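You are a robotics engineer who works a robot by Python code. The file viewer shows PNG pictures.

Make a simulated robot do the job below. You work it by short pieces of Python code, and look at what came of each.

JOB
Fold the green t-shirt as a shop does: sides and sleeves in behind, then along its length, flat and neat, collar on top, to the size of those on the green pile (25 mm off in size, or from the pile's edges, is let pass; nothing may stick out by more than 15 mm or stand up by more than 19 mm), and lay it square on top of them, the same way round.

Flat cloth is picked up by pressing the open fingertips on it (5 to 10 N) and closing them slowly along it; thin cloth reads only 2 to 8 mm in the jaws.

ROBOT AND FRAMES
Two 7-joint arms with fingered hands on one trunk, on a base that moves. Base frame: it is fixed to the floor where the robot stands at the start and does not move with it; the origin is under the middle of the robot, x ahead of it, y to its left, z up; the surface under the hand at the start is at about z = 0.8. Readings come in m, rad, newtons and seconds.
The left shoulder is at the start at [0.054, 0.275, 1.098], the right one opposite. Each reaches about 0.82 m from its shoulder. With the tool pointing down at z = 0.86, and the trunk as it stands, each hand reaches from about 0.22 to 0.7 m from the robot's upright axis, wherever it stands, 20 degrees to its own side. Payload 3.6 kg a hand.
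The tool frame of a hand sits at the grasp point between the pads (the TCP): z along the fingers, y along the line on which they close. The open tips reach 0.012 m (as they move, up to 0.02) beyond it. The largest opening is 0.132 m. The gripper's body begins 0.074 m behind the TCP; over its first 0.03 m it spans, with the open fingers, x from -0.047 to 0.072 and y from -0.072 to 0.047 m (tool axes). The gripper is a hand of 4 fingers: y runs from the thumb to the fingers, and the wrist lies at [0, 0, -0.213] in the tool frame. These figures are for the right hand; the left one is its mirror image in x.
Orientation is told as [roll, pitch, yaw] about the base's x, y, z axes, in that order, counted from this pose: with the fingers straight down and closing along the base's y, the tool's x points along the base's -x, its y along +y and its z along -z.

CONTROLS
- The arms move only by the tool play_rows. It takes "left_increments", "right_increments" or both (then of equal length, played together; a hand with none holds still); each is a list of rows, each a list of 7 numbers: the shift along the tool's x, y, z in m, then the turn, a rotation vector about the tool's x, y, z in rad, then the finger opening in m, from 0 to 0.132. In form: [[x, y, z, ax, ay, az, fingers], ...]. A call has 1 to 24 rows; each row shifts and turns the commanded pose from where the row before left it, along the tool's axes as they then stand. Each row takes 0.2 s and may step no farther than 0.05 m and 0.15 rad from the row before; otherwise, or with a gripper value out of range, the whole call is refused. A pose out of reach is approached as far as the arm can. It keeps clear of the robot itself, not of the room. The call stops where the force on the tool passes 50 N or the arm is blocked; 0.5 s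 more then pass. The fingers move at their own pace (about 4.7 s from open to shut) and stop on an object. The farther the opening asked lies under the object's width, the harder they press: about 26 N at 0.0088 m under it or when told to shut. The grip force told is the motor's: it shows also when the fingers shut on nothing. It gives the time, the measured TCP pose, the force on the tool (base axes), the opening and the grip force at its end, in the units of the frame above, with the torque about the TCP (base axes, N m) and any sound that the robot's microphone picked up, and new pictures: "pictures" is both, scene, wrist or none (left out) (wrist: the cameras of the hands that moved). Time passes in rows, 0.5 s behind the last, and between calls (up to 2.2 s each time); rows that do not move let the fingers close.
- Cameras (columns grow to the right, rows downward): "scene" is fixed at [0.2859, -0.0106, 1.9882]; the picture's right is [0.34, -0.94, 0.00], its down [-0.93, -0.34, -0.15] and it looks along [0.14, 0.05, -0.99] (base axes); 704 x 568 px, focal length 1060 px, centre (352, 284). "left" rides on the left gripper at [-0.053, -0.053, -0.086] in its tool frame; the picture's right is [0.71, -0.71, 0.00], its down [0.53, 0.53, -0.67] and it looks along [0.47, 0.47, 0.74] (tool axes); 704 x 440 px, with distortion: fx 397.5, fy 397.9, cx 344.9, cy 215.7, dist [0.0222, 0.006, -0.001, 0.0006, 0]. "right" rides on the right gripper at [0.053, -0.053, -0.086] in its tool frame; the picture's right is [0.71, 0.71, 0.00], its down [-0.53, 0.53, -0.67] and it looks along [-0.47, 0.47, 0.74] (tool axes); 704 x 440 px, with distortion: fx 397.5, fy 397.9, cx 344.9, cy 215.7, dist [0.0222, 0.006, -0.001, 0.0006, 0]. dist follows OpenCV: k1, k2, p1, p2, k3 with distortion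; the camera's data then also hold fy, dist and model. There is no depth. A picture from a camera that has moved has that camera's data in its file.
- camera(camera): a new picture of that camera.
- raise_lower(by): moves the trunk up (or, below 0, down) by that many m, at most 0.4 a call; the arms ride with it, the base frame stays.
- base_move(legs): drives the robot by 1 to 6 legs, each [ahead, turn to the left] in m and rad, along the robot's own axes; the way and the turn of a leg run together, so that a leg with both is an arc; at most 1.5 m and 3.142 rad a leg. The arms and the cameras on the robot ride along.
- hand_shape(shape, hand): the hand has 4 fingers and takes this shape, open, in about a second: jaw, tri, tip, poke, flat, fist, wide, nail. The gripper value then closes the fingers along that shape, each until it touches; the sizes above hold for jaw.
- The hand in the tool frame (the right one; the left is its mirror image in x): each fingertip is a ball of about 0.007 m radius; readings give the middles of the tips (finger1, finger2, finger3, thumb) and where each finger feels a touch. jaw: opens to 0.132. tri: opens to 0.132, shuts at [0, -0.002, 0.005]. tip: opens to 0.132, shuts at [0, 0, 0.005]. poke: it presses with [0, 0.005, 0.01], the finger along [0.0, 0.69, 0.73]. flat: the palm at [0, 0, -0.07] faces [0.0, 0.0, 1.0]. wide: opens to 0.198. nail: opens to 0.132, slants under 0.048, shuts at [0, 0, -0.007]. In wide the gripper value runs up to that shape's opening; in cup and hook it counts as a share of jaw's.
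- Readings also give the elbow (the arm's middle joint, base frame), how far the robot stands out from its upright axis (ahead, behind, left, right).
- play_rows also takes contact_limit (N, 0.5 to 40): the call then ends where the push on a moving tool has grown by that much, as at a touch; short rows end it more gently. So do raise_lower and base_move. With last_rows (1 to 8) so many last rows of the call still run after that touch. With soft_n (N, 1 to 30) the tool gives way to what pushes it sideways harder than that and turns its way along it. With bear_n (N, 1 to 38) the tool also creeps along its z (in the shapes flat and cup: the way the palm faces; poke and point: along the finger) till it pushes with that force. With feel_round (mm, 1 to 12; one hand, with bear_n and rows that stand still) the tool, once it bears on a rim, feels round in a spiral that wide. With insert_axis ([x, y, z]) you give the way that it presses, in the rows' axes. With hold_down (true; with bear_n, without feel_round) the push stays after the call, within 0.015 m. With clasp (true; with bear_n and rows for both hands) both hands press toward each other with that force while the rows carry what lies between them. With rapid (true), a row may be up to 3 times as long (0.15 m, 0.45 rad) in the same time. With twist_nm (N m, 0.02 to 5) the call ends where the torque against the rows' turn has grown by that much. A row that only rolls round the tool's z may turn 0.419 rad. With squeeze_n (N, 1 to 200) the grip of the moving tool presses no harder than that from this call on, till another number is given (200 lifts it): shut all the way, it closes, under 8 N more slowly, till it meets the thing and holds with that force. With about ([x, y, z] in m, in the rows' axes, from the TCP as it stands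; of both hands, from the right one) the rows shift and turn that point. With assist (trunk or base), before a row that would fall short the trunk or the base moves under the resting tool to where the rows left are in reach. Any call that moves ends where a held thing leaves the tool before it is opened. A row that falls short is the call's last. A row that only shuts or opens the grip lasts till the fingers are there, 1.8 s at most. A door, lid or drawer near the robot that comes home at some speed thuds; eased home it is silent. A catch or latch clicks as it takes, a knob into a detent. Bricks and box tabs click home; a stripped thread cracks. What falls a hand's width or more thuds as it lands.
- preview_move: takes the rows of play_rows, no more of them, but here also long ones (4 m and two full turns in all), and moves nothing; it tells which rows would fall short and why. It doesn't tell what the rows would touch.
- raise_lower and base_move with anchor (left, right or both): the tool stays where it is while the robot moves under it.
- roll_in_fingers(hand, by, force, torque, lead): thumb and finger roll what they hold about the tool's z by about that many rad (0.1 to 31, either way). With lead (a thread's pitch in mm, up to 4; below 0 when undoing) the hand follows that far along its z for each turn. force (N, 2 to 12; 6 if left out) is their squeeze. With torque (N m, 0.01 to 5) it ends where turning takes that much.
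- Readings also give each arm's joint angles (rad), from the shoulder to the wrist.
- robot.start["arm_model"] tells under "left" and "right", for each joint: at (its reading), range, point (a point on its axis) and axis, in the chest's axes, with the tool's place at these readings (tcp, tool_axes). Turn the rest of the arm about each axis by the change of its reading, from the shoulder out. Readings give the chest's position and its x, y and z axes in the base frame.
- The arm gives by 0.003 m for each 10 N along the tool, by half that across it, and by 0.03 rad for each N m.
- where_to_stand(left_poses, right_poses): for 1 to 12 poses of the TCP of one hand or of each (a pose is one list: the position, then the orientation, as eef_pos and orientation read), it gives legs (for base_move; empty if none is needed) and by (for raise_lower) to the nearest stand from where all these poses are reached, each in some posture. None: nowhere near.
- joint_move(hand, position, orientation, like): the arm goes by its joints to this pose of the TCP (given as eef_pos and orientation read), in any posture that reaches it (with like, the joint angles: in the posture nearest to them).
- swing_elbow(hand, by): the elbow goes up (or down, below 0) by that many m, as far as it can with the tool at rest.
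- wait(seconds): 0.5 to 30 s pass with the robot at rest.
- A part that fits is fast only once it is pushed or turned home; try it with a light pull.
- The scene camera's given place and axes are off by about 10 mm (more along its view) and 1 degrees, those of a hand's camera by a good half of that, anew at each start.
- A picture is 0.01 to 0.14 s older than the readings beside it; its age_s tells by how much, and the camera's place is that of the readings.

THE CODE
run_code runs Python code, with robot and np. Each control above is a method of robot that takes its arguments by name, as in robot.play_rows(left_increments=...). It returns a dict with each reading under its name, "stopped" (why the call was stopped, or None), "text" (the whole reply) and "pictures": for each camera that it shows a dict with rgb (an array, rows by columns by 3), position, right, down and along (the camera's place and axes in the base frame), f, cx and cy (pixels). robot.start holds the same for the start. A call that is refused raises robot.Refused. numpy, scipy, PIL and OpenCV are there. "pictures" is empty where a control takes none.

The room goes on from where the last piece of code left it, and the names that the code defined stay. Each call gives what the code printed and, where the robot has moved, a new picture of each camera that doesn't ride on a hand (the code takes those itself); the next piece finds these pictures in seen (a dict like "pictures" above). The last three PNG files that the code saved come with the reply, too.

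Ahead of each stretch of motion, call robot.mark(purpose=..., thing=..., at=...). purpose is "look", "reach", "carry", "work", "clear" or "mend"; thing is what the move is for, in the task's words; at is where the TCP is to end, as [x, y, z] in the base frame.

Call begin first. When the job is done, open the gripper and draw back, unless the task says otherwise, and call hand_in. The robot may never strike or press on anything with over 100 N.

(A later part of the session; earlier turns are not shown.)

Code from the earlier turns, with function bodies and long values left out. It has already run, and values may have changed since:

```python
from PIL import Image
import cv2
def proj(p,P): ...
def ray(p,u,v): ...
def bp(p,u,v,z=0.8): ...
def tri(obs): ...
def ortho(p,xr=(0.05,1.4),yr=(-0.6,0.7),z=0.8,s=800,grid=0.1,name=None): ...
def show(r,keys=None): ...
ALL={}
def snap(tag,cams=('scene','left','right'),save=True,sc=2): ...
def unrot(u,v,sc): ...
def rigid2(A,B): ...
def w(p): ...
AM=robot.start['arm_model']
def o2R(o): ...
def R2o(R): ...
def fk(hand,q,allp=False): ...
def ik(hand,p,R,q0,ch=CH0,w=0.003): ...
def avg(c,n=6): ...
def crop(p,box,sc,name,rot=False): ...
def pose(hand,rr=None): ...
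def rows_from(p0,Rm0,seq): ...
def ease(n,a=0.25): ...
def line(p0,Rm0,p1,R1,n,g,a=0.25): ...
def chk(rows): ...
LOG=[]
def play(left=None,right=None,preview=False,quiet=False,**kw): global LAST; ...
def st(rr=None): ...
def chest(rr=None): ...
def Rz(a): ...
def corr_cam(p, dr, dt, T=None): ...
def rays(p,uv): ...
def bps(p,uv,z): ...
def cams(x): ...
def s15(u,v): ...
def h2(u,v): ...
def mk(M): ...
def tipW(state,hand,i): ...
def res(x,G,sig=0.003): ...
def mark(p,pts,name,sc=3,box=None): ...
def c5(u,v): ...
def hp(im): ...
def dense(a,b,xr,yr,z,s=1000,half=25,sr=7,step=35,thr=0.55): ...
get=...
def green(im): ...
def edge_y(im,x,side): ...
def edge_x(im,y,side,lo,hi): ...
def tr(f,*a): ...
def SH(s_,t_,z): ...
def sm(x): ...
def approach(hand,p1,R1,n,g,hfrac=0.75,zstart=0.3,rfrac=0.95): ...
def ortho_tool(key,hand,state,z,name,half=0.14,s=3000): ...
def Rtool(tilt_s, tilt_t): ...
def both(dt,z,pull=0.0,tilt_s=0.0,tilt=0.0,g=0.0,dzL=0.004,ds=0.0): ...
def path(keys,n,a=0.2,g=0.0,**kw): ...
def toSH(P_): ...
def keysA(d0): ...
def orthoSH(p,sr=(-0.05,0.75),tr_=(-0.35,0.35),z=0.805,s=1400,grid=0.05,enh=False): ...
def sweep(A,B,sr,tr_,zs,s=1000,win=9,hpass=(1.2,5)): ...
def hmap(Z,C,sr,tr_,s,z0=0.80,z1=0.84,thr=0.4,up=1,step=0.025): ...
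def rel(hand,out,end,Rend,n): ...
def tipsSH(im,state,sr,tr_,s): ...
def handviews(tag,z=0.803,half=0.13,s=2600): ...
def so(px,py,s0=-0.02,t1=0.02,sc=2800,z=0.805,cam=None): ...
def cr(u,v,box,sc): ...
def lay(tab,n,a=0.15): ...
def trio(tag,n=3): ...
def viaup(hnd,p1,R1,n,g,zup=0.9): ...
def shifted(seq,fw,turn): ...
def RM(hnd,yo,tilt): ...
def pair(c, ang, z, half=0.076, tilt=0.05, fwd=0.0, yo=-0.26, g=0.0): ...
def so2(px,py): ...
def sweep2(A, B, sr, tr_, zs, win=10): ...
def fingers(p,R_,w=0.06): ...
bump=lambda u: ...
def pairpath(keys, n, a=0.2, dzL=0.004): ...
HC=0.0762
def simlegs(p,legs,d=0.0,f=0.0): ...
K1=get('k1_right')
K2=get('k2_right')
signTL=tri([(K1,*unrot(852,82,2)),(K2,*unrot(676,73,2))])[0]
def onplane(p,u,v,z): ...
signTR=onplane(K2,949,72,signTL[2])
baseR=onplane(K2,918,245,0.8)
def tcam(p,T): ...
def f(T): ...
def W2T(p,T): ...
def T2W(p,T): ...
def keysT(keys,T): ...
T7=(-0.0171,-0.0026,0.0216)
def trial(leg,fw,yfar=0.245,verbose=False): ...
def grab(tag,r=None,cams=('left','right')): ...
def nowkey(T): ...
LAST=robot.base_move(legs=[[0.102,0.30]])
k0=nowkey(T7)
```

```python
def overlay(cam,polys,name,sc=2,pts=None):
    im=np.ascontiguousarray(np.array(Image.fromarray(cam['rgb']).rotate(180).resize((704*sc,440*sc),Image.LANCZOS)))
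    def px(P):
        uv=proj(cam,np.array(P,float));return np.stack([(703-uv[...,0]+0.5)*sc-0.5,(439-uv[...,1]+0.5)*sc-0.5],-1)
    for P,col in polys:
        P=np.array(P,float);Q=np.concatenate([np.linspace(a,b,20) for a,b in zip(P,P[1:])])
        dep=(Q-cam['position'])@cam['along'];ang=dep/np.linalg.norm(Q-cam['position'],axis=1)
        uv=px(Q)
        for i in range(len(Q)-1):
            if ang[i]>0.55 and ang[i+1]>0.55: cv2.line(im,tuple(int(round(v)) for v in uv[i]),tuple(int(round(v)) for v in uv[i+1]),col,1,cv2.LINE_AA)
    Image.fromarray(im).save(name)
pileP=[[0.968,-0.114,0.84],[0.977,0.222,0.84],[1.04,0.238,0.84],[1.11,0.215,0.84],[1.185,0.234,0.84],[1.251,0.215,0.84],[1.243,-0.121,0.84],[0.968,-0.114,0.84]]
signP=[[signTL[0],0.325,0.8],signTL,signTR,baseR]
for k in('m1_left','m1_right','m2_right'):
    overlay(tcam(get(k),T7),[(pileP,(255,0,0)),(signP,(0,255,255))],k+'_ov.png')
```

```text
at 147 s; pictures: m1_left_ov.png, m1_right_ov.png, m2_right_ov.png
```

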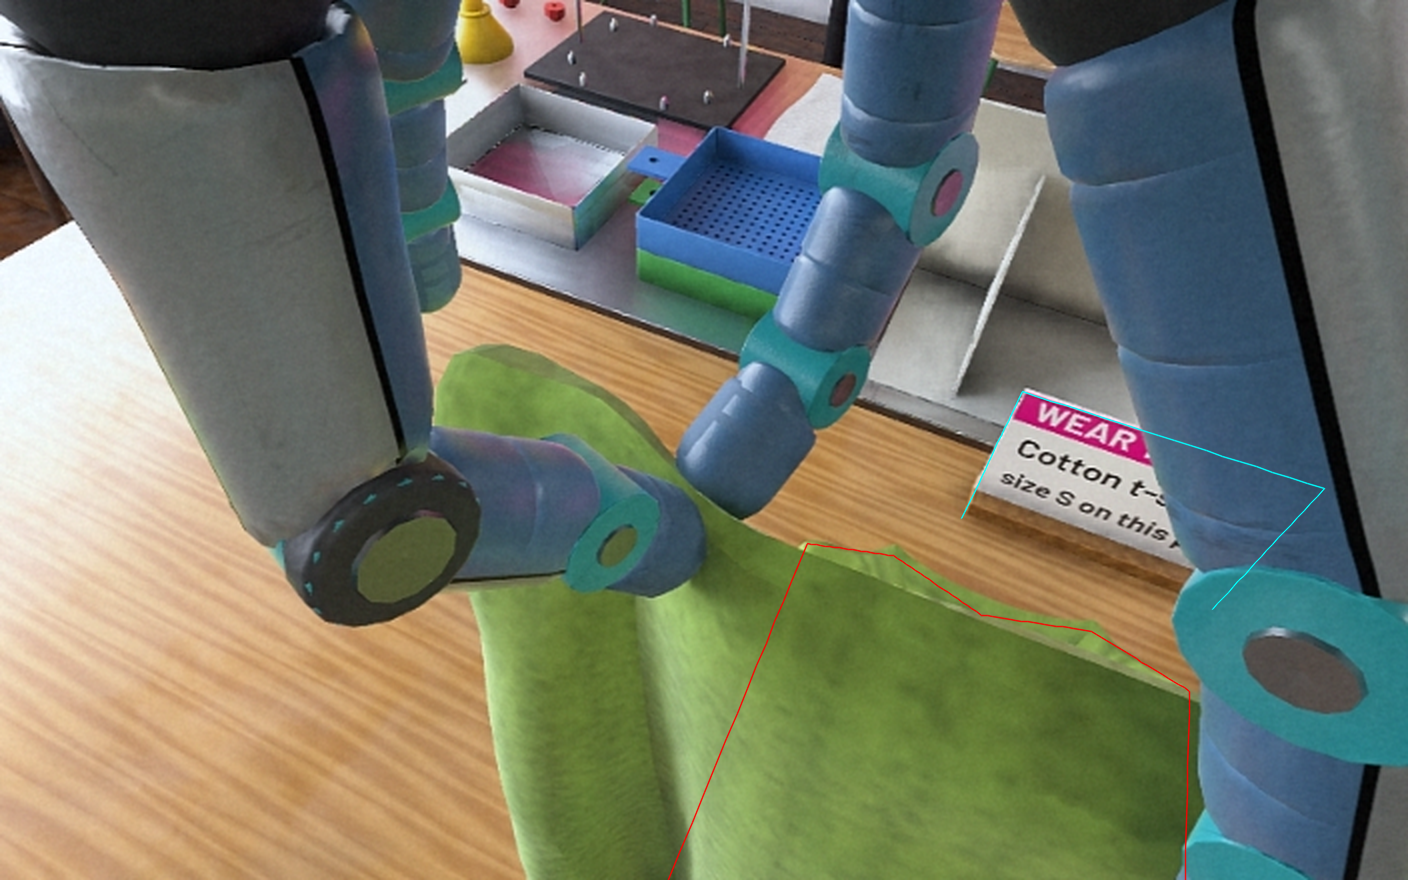

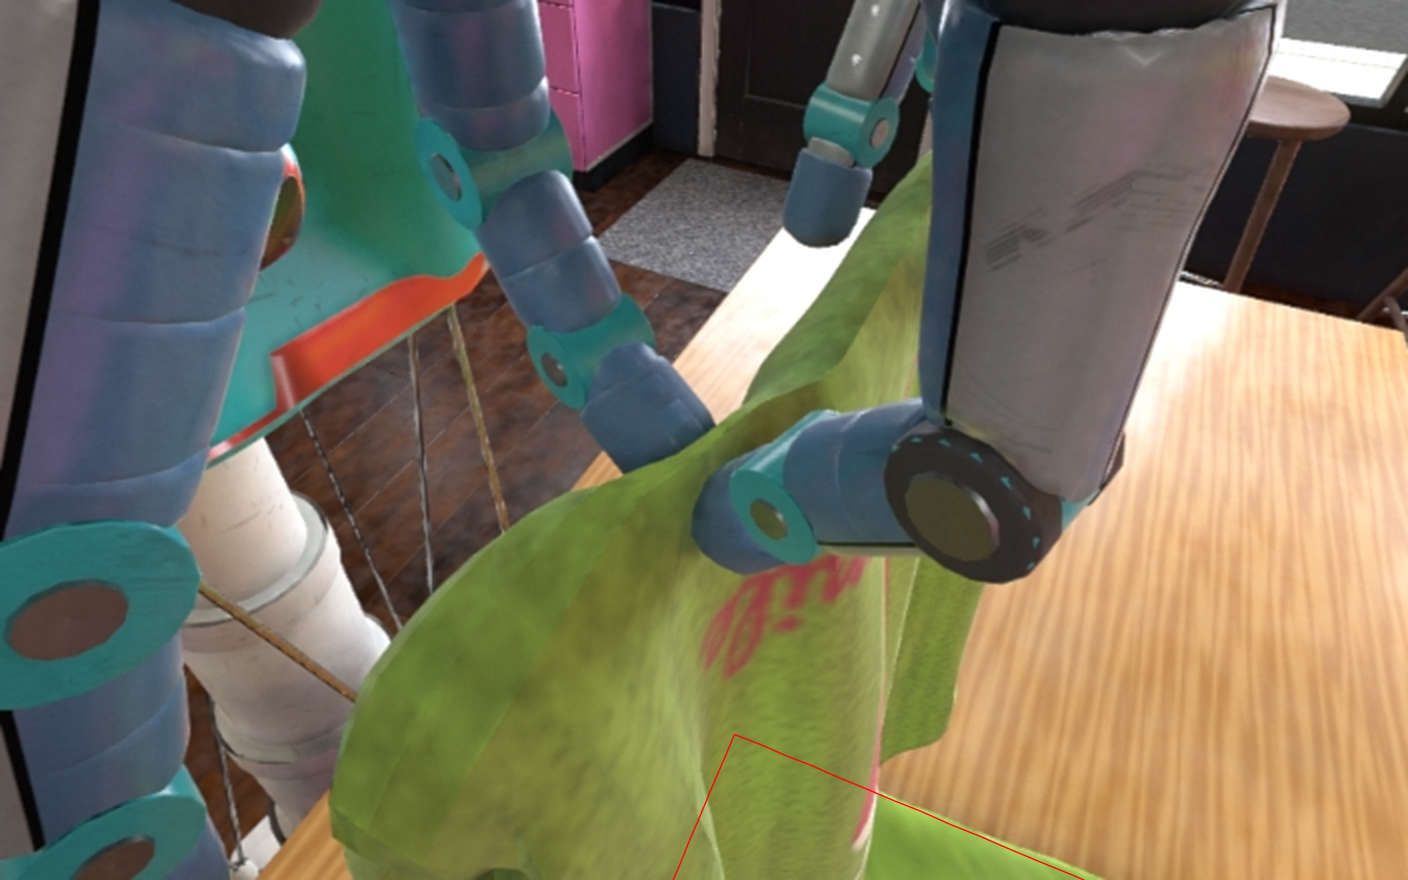

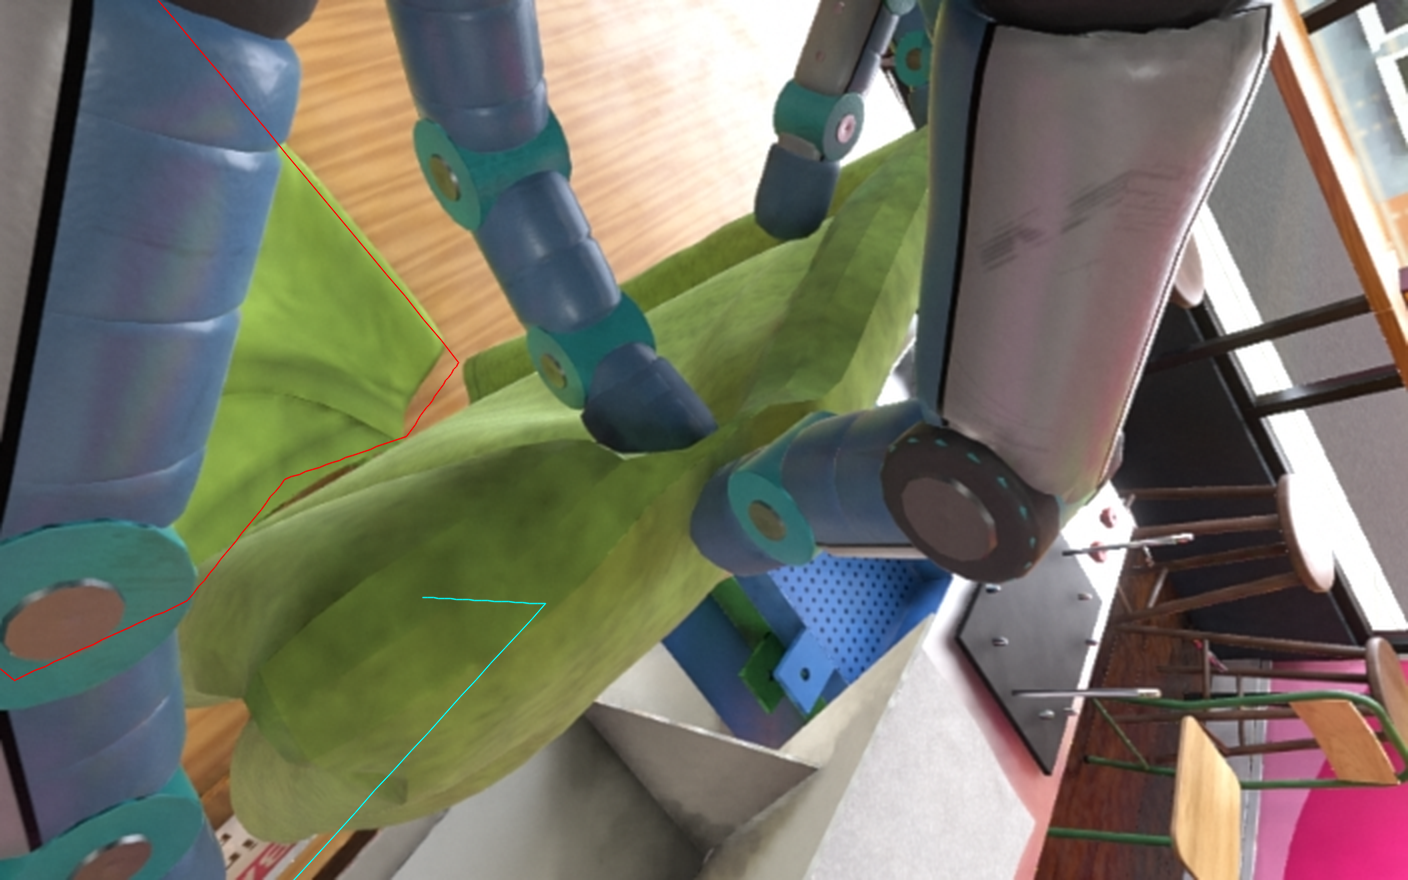

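```python
cR=tcam(get('m2_right'),T7)
for z in(0.88,0.90,0.92): print(z,np.round(bp(cR,*unrot(466,360,2),z),3),np.round(bp(cR,*unrot(470,402,2),z),3))
k0=nowkey(T7)
keys=[(*k0,HC,0.08,0.8),(1.1135,0.243,1.207,-0.025,HC,0.08,0.8),(1.112,0.20,1.159,-0.025,HC,0.08,0.78),(1.108,0.05,1.012,-0.025,HC,0.075,0.66),(1.105,-0.062,0.907,-0.025,HC,0.065,0.53),(1.104,-0.102,0.886,-0.025,HC,0.06,0.5)]
L_,R_=pairpath(keysT(keys,T7),24,a=0.2,dzL=0.0035)
robot.mark(purpose='carry',thing='green t-shirt',at=[float(v) for v in W2T([1.104,-0.102,0.886],T7)])
r=play(L_,R_,pictures='wrist');grab('m3',r);print(np.round(nowkey(T7),4))
for k in('m3_left','m3_right'):
    overlay(tcam(get(k),T7),[(pileP,(255,0,0)),(signP,(0,255,255))],k+'_ov.png')
```

```text
0.88 [0.996 0.224 0.88 ] [1.013 0.245 0.88 ]
0.9 [1.007 0.224 0.9  ] [1.024 0.244 0.9  ]
0.92 [1.019 0.224 0.92 ] [1.035 0.243 0.92 ]
{'left_increments': (24, np.float64(0.0261), np.float64(0.022)), 'right_increments': (24, np.float64(0.0261), np.float64(0.022))}
t 152.9 stopped None
left [1.0334, -0.1056, 0.891] [0.496, 0.075, -0.267] F [0.8, 0.6, 0.4] w 0.0147 gf 26.5
right [1.1837, -0.1061, 0.8866] [-0.471, -0.175, 2.932] F [-1.1, 0.1, 0.7] w 0.0155 gf 25.3
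[ 1.104  -0.1032  0.8866 -0.0204]
at 153 s; pictures: scene, m3_right.png, m3_left_ov.png, m3_right_ov.png
```

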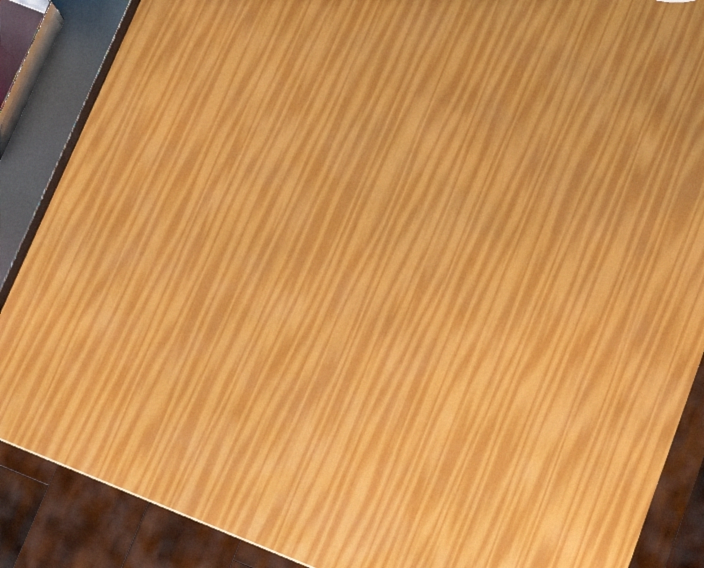

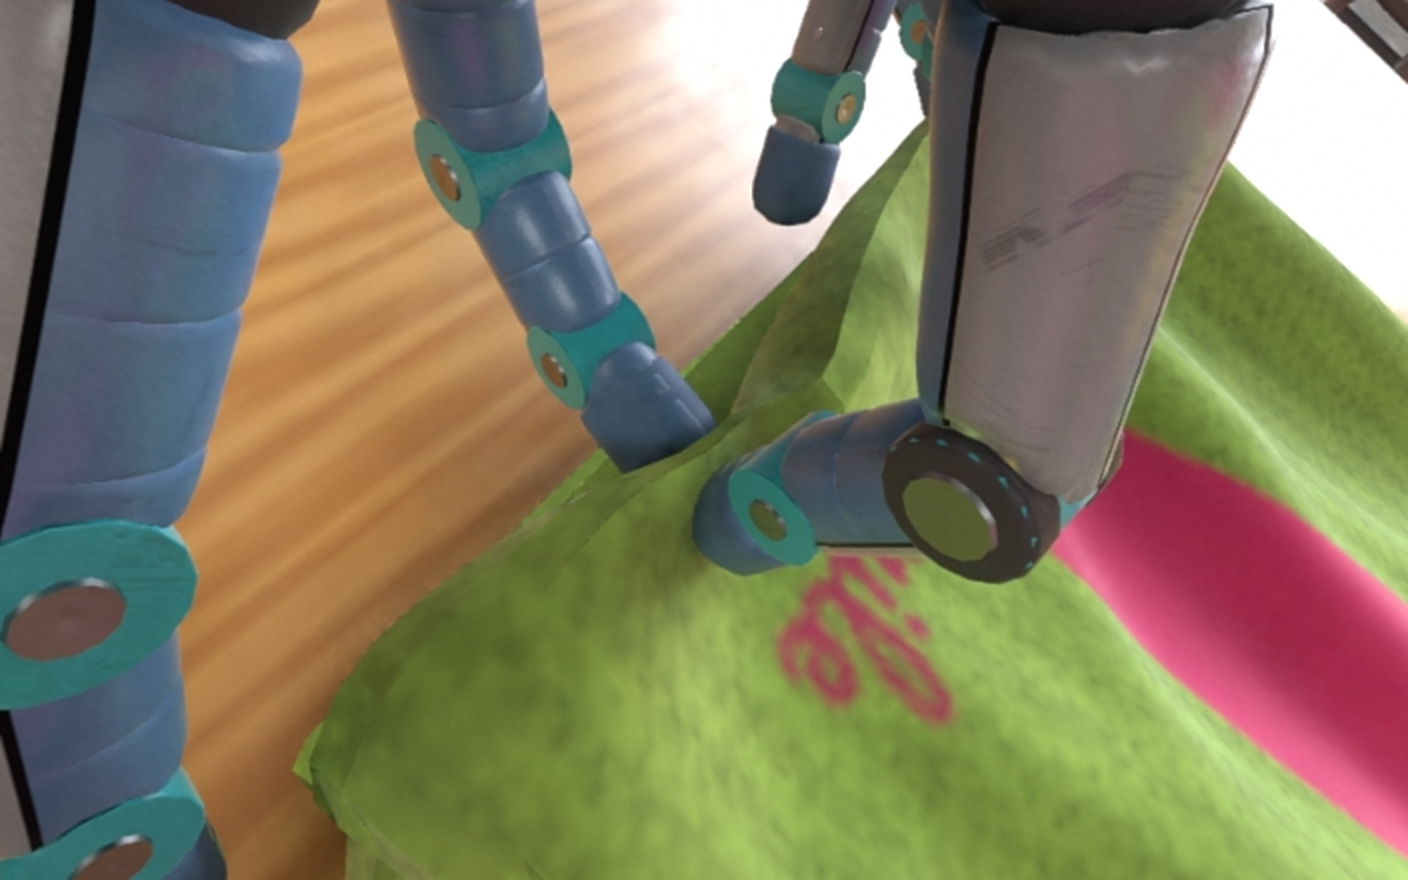

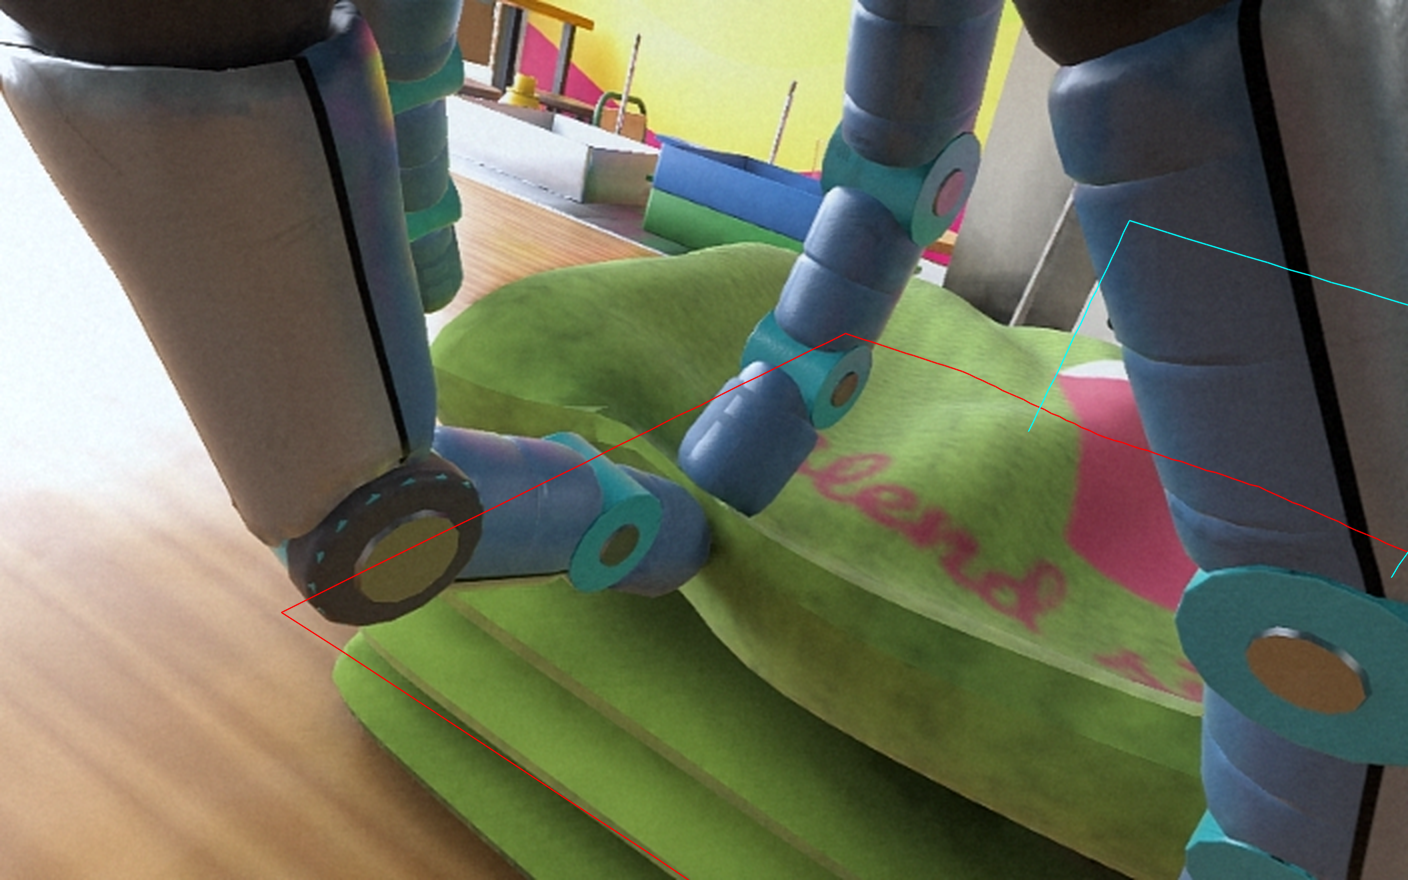

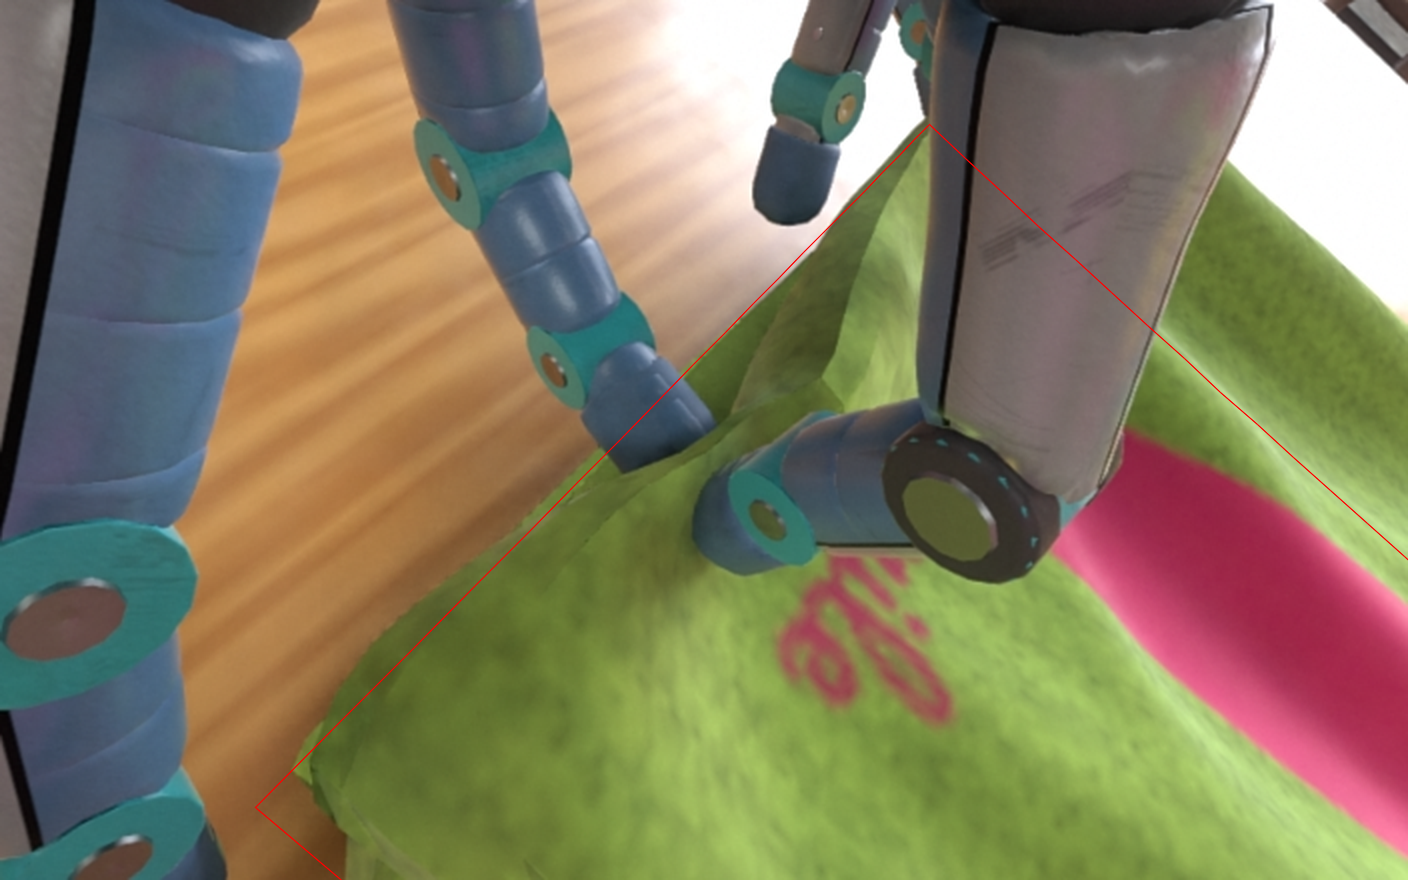

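```python
for c in('left','right'):
    ALL['m4_'+c]=avg(c,4)
    im=Image.fromarray(ALL['m4_'+c]['rgb']).rotate(180);im.resize((im.width*2,im.height*2),Image.LANCZOS).save(f'm4_{c}.png')
ALL['m4_state']=LAST
cL=tcam(get('m4_left'),T7);cR=tcam(get('m4_right'),T7)
print(cL['position'],cR['position'])
def P(c,u,v,z): return np.round(bp(c,*unrot(u,v,2),z),3)
for nm,pts in(('top',[(470,617),(840,870)]),('mid',[(375,645),(680,865)]),('bot',[(345,700),(510,872)])):
    for z in(0.805,0.815,0.825,0.835,0.845,0.855): print(nm,z,[P(cL,u,v,z) for u,v in pts])
for z in(0.805,0.825,0.845,0.86,0.875): print('R edge',z,[P(cR,u,v,z) for u,v in[(690,365),(780,285),(600,455),(430,595),(295,768),(345,865)]])
```

```text
[ 1.0572351  -0.19468713  0.93713289] [ 1.2508213  -0.11029761  0.97801366]
top 0.805 [array([ 0.967, -0.057,  0.805]), array([ 1.069, -0.067,  0.805])]
top 0.815 [array([ 0.973, -0.068,  0.815]), array([ 1.068, -0.076,  0.815])]
top 0.825 [array([ 0.98 , -0.078,  0.825]), array([ 1.067, -0.086,  0.825])]
top 0.835 [array([ 0.987, -0.089,  0.835]), array([ 1.066, -0.096,  0.835])]
top 0.845 [array([ 0.994, -0.099,  0.845]), array([ 1.065, -0.105,  0.845])]
top 0.855 [array([ 1.001, -0.109,  0.855]), array([ 1.064, -0.115,  0.855])]
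mid 0.805 [array([ 0.958, -0.079,  0.805]), array([ 1.041, -0.086,  0.805])]
mid 0.815 [array([ 0.966, -0.088,  0.815]), array([ 1.042, -0.094,  0.815])]
mid 0.825 [array([ 0.973, -0.097,  0.825]), array([ 1.044, -0.102,  0.825])]
mid 0.835 [array([ 0.981, -0.105,  0.835]), array([ 1.045, -0.11 ,  0.835])]
mid 0.845 [array([ 0.988, -0.114,  0.845]), array([ 1.046, -0.119,  0.845])]
mid 0.855 [array([ 0.996, -0.123,  0.855]), array([ 1.047, -0.127,  0.855])]
bot 0.805 [array([ 0.966, -0.095,  0.805]), array([ 1.016, -0.105,  0.805])]
bot 0.815 [array([ 0.973, -0.102,  0.815]), array([ 1.019, -0.112,  0.815])]
bot 0.825 [array([ 0.98 , -0.11 ,  0.825]), array([ 1.023, -0.119,  0.825])]
bot 0.835 [array([ 0.987, -0.117,  0.835]), array([ 1.026, -0.126,  0.835])]
bot 0.845 [array([ 0.994, -0.125,  0.845]), array([ 1.029, -0.132,  0.845])]
bot 0.855 [array([ 1.   , -0.133,  0.855]), array([ 1.032, -0.139,  0.855])]
R edge 0.805 [array([ 1.097, -0.121,  0.805]), array([ 1.044, -0.117,  0.805]), array([ 1.14 , -0.122,  0.805]), array([ 1.194, -0.128,  0.805]), array([ 1.233, -0.123,  0.805]), array([ 1.24 , -0.105,  0.805])]
R edge 0.825 [array([ 1.115, -0.119,  0.825]), array([ 1.068, -0.116,  0.825]), array([ 1.153, -0.121,  0.825]), array([ 1.201, -0.126,  0.825]), array([ 1.235, -0.122,  0.825]), array([ 1.241, -0.106,  0.825])]
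R edge 0.845 [array([ 1.132, -0.118,  0.845]), array([ 1.092, -0.115,  0.845]), array([ 1.166, -0.119,  0.845]), array([ 1.207, -0.124,  0.845]), array([ 1.237, -0.12 ,  0.845]), array([ 1.242, -0.106,  0.845])]
R edge 0.86 [array([ 1.146, -0.117,  0.86 ]), array([ 1.11 , -0.115,  0.86 ]), array([ 1.175, -0.118,  0.86 ]), array([ 1.212, -0.122,  0.86 ]), array([ 1.239, -0.119,  0.86 ]), array([ 1.243, -0.107,  0.86 ])]
R edge 0.875 [array([ 1.159, -0.116,  0.875]), array([ 1.128, -0.114,  0.875]), array([ 1.185, -0.117,  0.875]), array([ 1.217, -0.121,  0.875]), array([ 1.24 , -0.118,  0.875]), array([ 1.244, -0.107,  0.875])]
at 153 s; pictures: m4_left.png, m4_right.png
```

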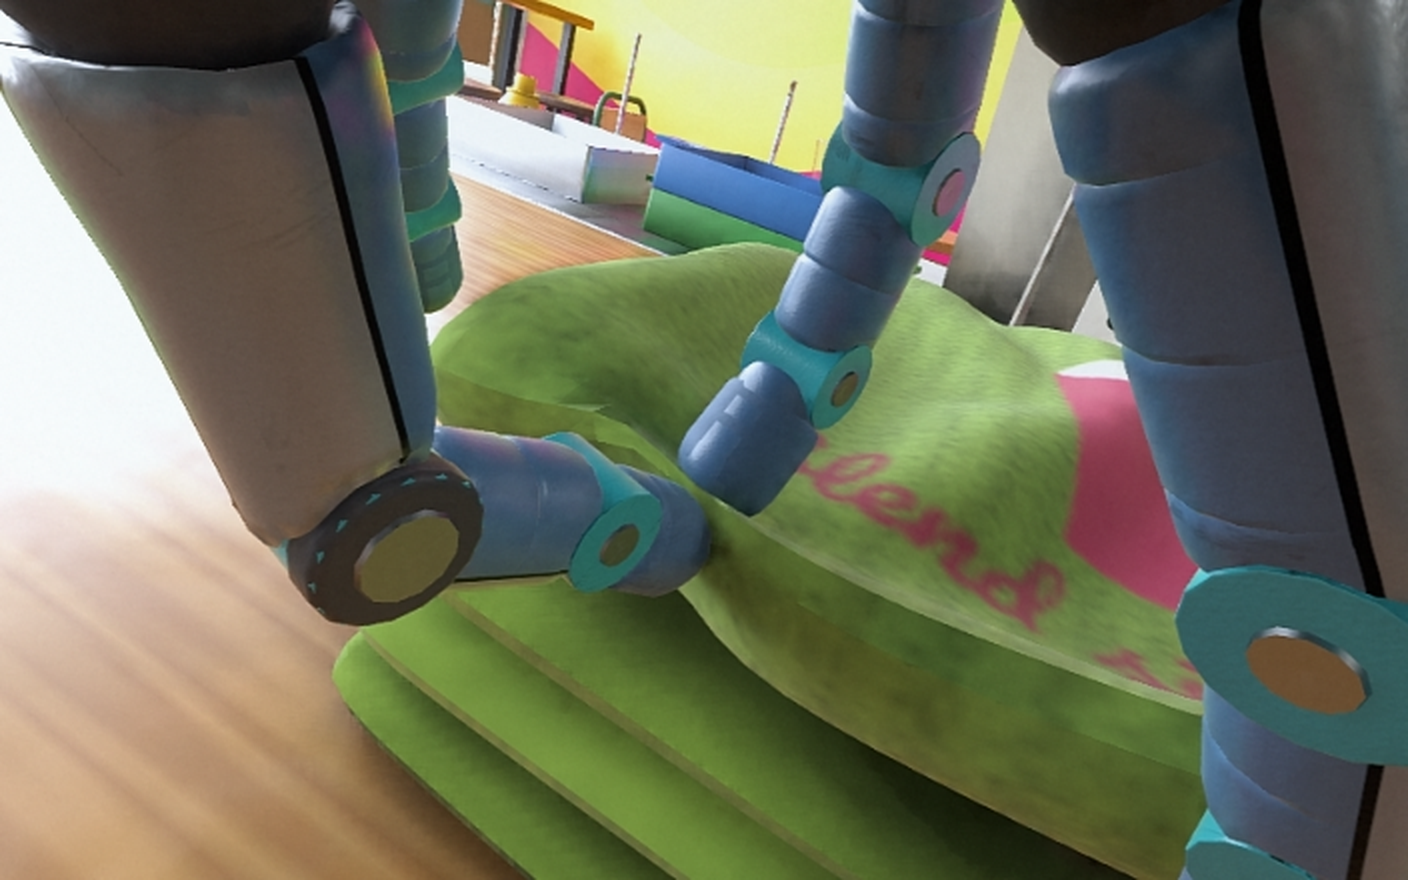

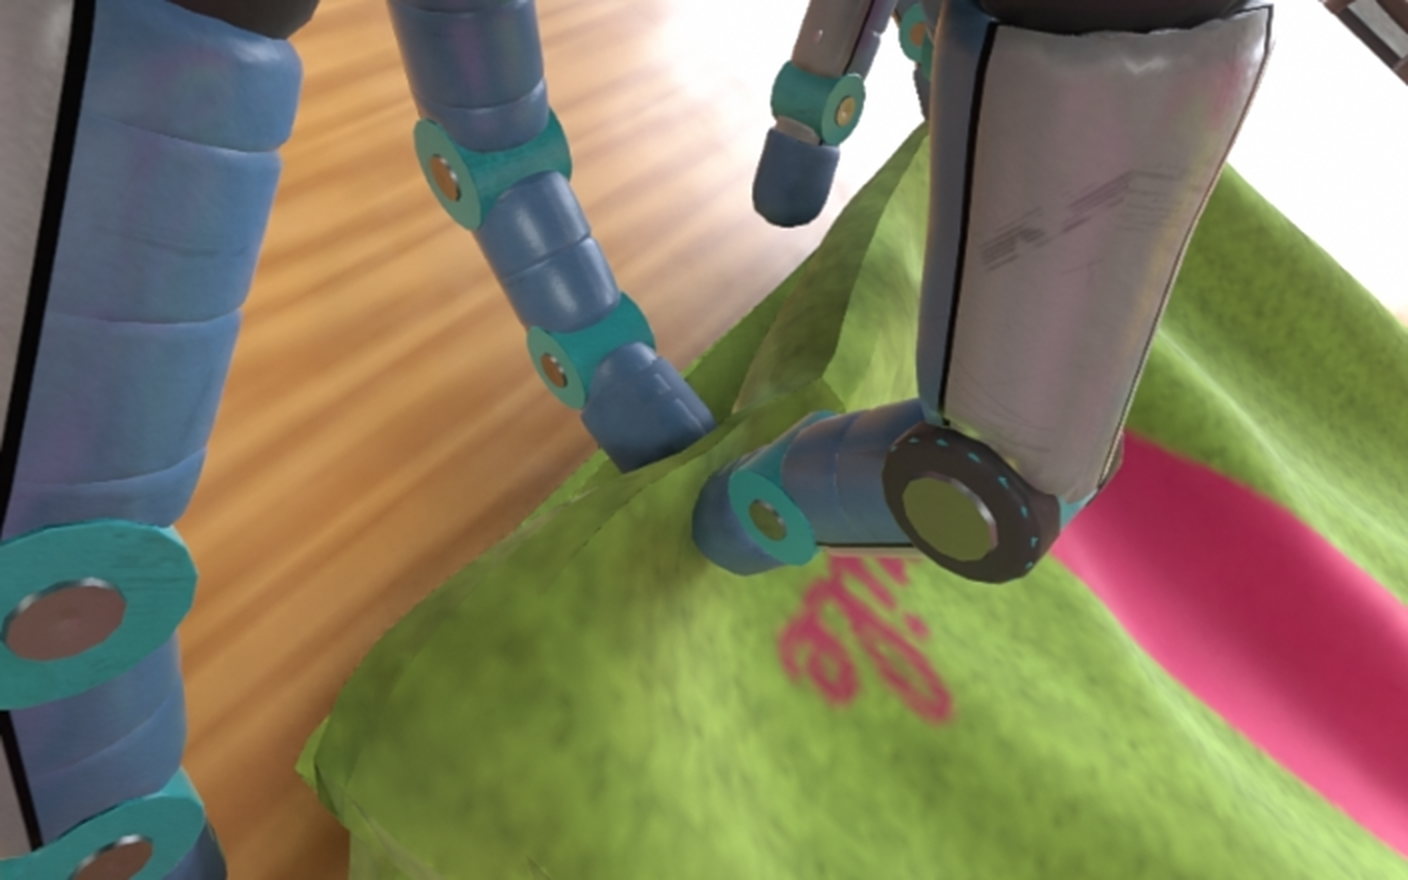

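```python
def pxr(cam,P,sc=2):
    uv=proj(cam,np.array(P,float));return np.stack([(703-uv[...,0]+0.5)*sc-0.5,(439-uv[...,1]+0.5)*sc-0.5],-1)
for nm,(u,v) in(('cupBL',(1067,540)),('cupTL',(1058,378)),('cupB',(1175,607)),('d top',(1055,567)),('bulge',(750,243)),('bulge2',(560,268)),('bulge3',(470,302))):
    for z in(0.865,0.87,0.875,0.88,0.885,0.89,0.9):
        X=bp(cL,*unrot(u,v,2),z);print(nm,np.round(X,3),np.round(pxr(cR,X)))
for z in (0.86,0.87,0.88,0.89,0.9): print('R left sil',z,P(cR,1235,166,z),P(cR,1400,318,z),'cup edges',P(cR,1130,431,z),P(cR,1400,598,z),P(cR,1060,545,z),P(cR,1400,845,z))
im=ortho(K2,(0.92,1.32),(-0.2,0.32),0.85,2000,0.05,'K2o.png');im=ortho(K1,(0.92,1.32),(-0.2,0.32),0.85,2000,0.05,'K1o.png')
```

```text
cupBL [ 1.087e+00 -1.000e-03  8.650e-01] [1182.  534.]
cupBL [ 1.085 -0.015  0.87 ] [1160.  485.]
cupBL [ 1.083 -0.028  0.875] [1138.  433.]
cupBL [ 1.081 -0.041  0.88 ] [1115.  380.]
cupBL [ 1.079 -0.055  0.885] [1091.  325.]
cupBL [ 1.077 -0.068  0.89 ] [1067.  269.]
cupBL [ 1.073 -0.095  0.9  ] [1016.  148.]
cupTL [1.081 0.182 0.865] [1754. 1004.]
cupTL [1.079 0.156 0.87 ] [1696.  926.]
cupTL [1.078 0.129 0.875] [1637.  847.]
cupTL [1.076 0.103 0.88 ] [1578.  767.]
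cupTL [1.074 0.077 0.885] [1519.  685.]
cupTL [1.073 0.051 0.89 ] [1459.  601.]
cupTL [ 1.069e+00 -1.000e-03  9.000e-01] [1336.  424.]
cupB [ 1.111 -0.013  0.865] [1131.  572.]
cupB [ 1.107 -0.025  0.87 ] [1110.  516.]
cupB [ 1.103 -0.038  0.875] [1090.  459.]
cupB [ 1.099 -0.051  0.88 ] [1069.  400.]
cupB [ 1.096 -0.063  0.885] [1047.  341.]
cupB [ 1.092 -0.076  0.89 ] [1025.  279.]
cupB [ 1.085 -0.101  0.9  ] [979. 151.]
d top [ 1.085 -0.02   0.865] [1127.  479.]
d top [ 1.083 -0.032  0.87 ] [1109.  432.]
d top [ 1.081 -0.044  0.875] [1090.  384.]
d top [ 1.079 -0.056  0.88 ] [1070.  335.]
d top [ 1.077 -0.068  0.885] [1050.  283.]
d top [ 1.075 -0.08   0.89 ] [1029.  230.]
d top [ 1.071 -0.105  0.9  ] [985. 117.]
bulge [0.907 0.234 0.865] [1704.  613.]
bulge [0.917 0.204 0.87 ] [1670.  578.]
bulge [0.928 0.174 0.875] [1633.  540.]
bulge [0.938 0.145 0.88 ] [1595.  500.]
bulge [0.949 0.115 0.885] [1553.  456.]
bulge [0.959 0.085 0.89 ] [1508.  409.]
bulge [0.98  0.026 0.9  ] [1408.  301.]
bulge2 [0.906 0.048 0.865] [1339.  297.]
bulge2 [0.917 0.032 0.87 ] [1319.  273.]
bulge2 [0.927 0.015 0.875] [1299.  248.]
bulge2 [ 0.937 -0.002  0.88 ] [1276.  220.]
bulge2 [ 0.948 -0.019  0.885] [1252.  190.]
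bulge2 [ 0.958 -0.036  0.89 ] [1225.  157.]
bulge2 [ 0.979 -0.07   0.9  ] [1165.   82.]
bulge3 [ 0.92  -0.016  0.865] [1212.  203.]
bulge3 [ 0.929 -0.028  0.87 ] [1197.  181.]
bulge3 [ 0.939 -0.04   0.875] [1180.  158.]
bulge3 [ 0.948 -0.053  0.88 ] [1162.  134.]
bulge3 [ 0.958 -0.065  0.885] [1143.  107.]
bulge3 [ 0.967 -0.078  0.89 ] [1123.   78.]
bulge3 [ 0.986 -0.102  0.9  ] [1076.   12.]
R left sil 0.86 [ 0.859 -0.005  0.86 ] [0.863 0.09  0.86 ] cup edges [ 1.06  -0.019  0.86 ] [1.034 0.081 0.86 ] [ 1.114 -0.028  0.86 ] [1.115 0.075 0.86 ]
R left sil 0.87 [ 0.892 -0.014  0.87 ] [0.896 0.073 0.87 ] cup edges [ 1.076 -0.026  0.87 ] [1.052 0.065 0.87 ] [ 1.125 -0.035  0.87 ] [1.127 0.059 0.87 ]
R left sil 0.88 [ 0.925 -0.023  0.88 ] [0.929 0.056 0.88 ] cup edges [ 1.093 -0.034  0.88 ] [1.07  0.048 0.88 ] [ 1.137 -0.042  0.88 ] [1.138 0.044 0.88 ]
R left sil 0.89 [ 0.959 -0.032  0.89 ] [0.962 0.039 0.89 ] cup edges [ 1.109 -0.042  0.89 ] [1.089 0.032 0.89 ] [ 1.149 -0.049  0.89 ] [1.15  0.028 0.89 ]
R left sil 0.9 [ 0.992 -0.041  0.9  ] [0.995 0.022 0.9  ] cup edges [ 1.125 -0.05   0.9  ] [1.107 0.016 0.9  ] [ 1.16  -0.056  0.9  ] [1.161 0.012 0.9  ]
at 153 s; pictures: K2o.png, K1o.png
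```

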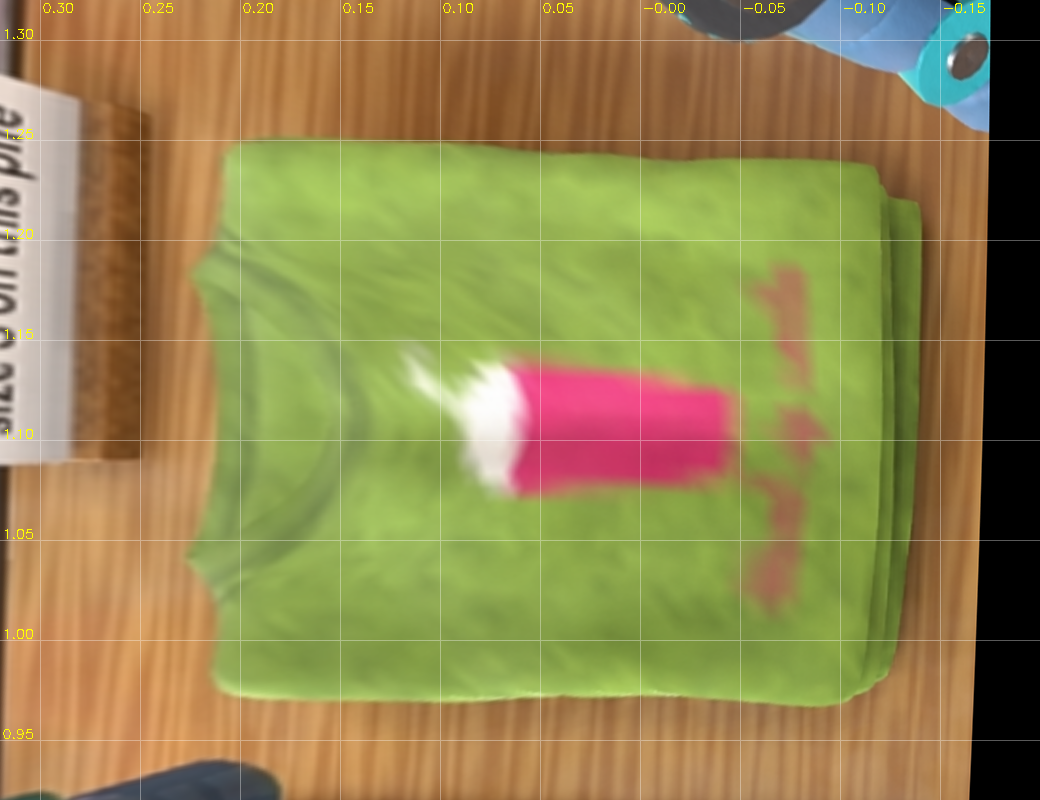

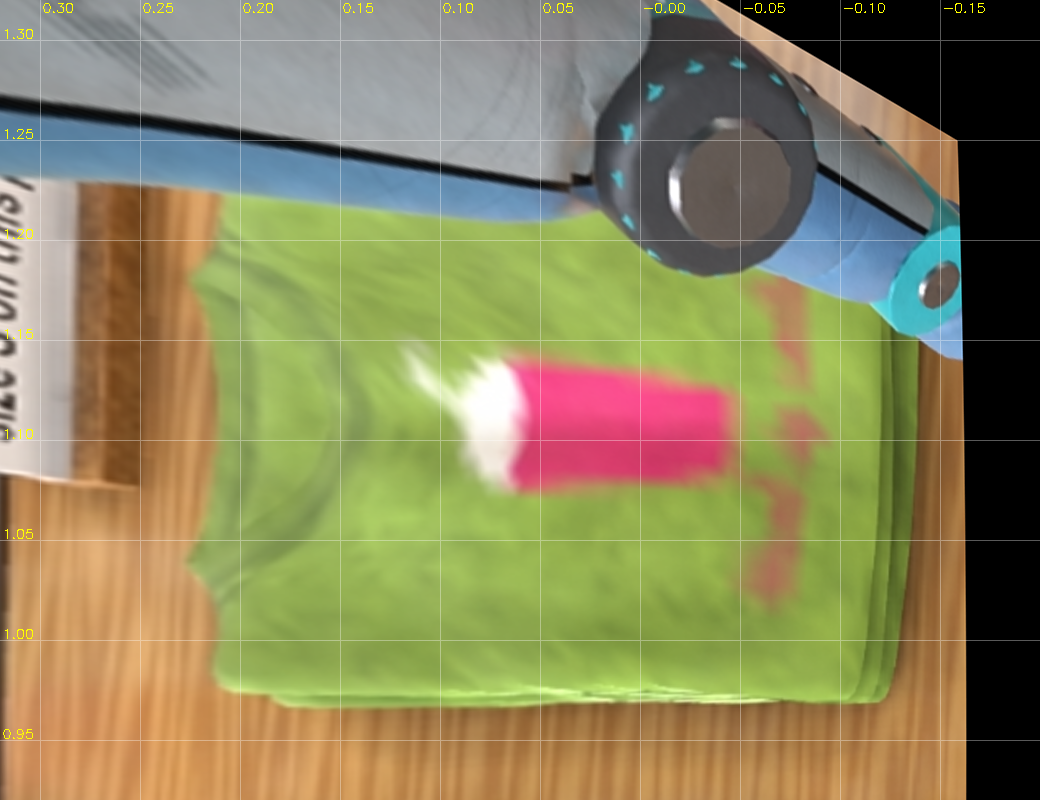

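```python
def rot(k): return np.array(Image.fromarray(ALL[k]['rgb']).rotate(180))
ks=[k for k in ALL if k.endswith('_state')]
print([(k[:-6],ALL[k]['left_shape'],ALL[k]['left_grip_width'],ALL[k]['right_shape'],ALL[k]['right_grip_width']) for k in ks])
Image.fromarray(np.vstack([np.hstack([rot('j1_left'),rot('j1_right')]),np.hstack([rot('k2_left') if 'k2_left' in ALL else rot('j2_left'),rot('k2_right')])])).save('occ.png')
print(K2['position'],K2['along'],K1['position'])
print(LAST['text'])
```

```text
[('k1', 'jaw', 0.1319, 'tip', 0.1317), ('k2', 'jaw', 0.1319, 'tip', 0.1317), ('g1', 'tip', 0.0506, 'tip', 0.0496), ('g2', 'tip', 0.0155, 'tip', 0.0153), ('g3', 'tip', 0.0153, 'tip', 0.0143), ('g4', 'tip', 0.0153, 'tip', 0.0143), ('g5', 'tip', 0.0153, 'tip', 0.0141), ('g6', 'tip', 0.0493, 'tip', 0.0498), ('h1', 'tip', 0.0493, 'tip', 0.0498), ('h2', 'tip', 0.0149, 'tip', 0.016), ('h3', 'tip', 0.0137, 'tip', 0.0158), ('h4', 'tip', 0.0137, 'tip', 0.0158), ('h5', 'tip', 0.0137, 'tip', 0.0158), ('h6', 'tip', 0.0137, 'tip', 0.0158), ('h7', 'tip', 0.0137, 'tip', 0.0158), ('h8', 'tip', 0.0137, 'tip', 0.0158), ('h9', 'tip', 0.0137, 'tip', 0.0158), ('h10', 'tip', 0.0137, 'tip', 0.0158), ('h11', 'tip', 0.0137, 'tip', 0.0158), ('i1', 'tip', 0.0477, 'tip', 0.0496), ('j1', 'tip', 0.0479, 'tip', 0.0496), ('j2', 'tip', 0.0584, 'tip', 0.0598), ('j3', 'tip', 0.0162, 'tip', 0.0168), ('j4', 'tip', 0.0158, 'tip', 0.0166), ('j5', 'tip', 0.0155, 'tip', 0.0166), ('j6', 'tip', 0.0149, 'tip', 0.016), ('j7', 'tip', 0.0147, 'tip', 0.0158), ('m1', 'tip', 0.0147, 'tip', 0.0155), ('m2', 'tip', 0.0147, 'tip', 0.0155), ('m3', 'tip', 0.0147, 'tip', 0.0155), ('m4', 'tip', 0.0147, 'tip', 0.0155)]
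[ 1.10332638 -0.25316209  1.18814113] [ 0.0147845   0.66830806 -0.74373769] [ 0.99190639 -0.24732004  1.18602236]
time: 152.9
left_eef_pos: [1.0334, -0.1056, 0.891]
left_orientation: [0.496, 0.075, -0.267]
left_wrist_force: [0.8, 0.6, 0.4]
left_torque: [0.01, 0.1, 0.07]
left_grip_width: 0.0147
left_grip_force: 26.5
left_shape: tip
left_fingertips: [[-0.0745, 0.0003, 0.0044], [0.0001, 0.004, 0.0001], [0.0764, 0.0, 0.0052], [0.0002, -0.0087, 0.0017]]
left_joint angles: [1.265, 0.326, -1.682, 1.878, -2.471, 1.457, -1.297]
left_elbow: [0.7649, -0.112, 1.177]
right_eef_pos: [1.1837, -0.1061, 0.8866]
right_orientation: [-0.471, -0.175, 2.932]
right_wrist_force: [-1.1, 0.1, 0.7]
right_torque: [0.06, -0.14, -0.07]
right_grip_width: 0.0155
right_grip_force: 25.3
right_shape: tip
right_fingertips: [[0.0743, 0.0003, 0.0035], [-0.0003, 0.0042, -0.0004], [-0.076, 0.0, 0.0043], [-0.0001, -0.0089, 0.0028]]
right_joint angles: [1.257, 0.728, -1.798, 2.084, -2.613, 1.134, 2.094]
right_elbow: [1.4491, -0.2279, 1.2131]
left joints allow a turn about the tool's z of: [2.269, -4.712]
right joints allow a turn about the tool's z of: [1.745, -6.109]
trunk travel left (down, up): [-0.54, 0.136]
robot x, y, heading: [0.9989, -0.4861, 1.43]
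stands out: [0.44, 0.26, 0.36, 0.48]
chest position: [1.002, -0.4834, 1.2627]
chest axes: [[0.1417, 0.9899, -0.006], [-0.9899, 0.1417, 0.0], [0.0009, 0.006, 1.0]]
at 153 s; pictures: occ.png
```

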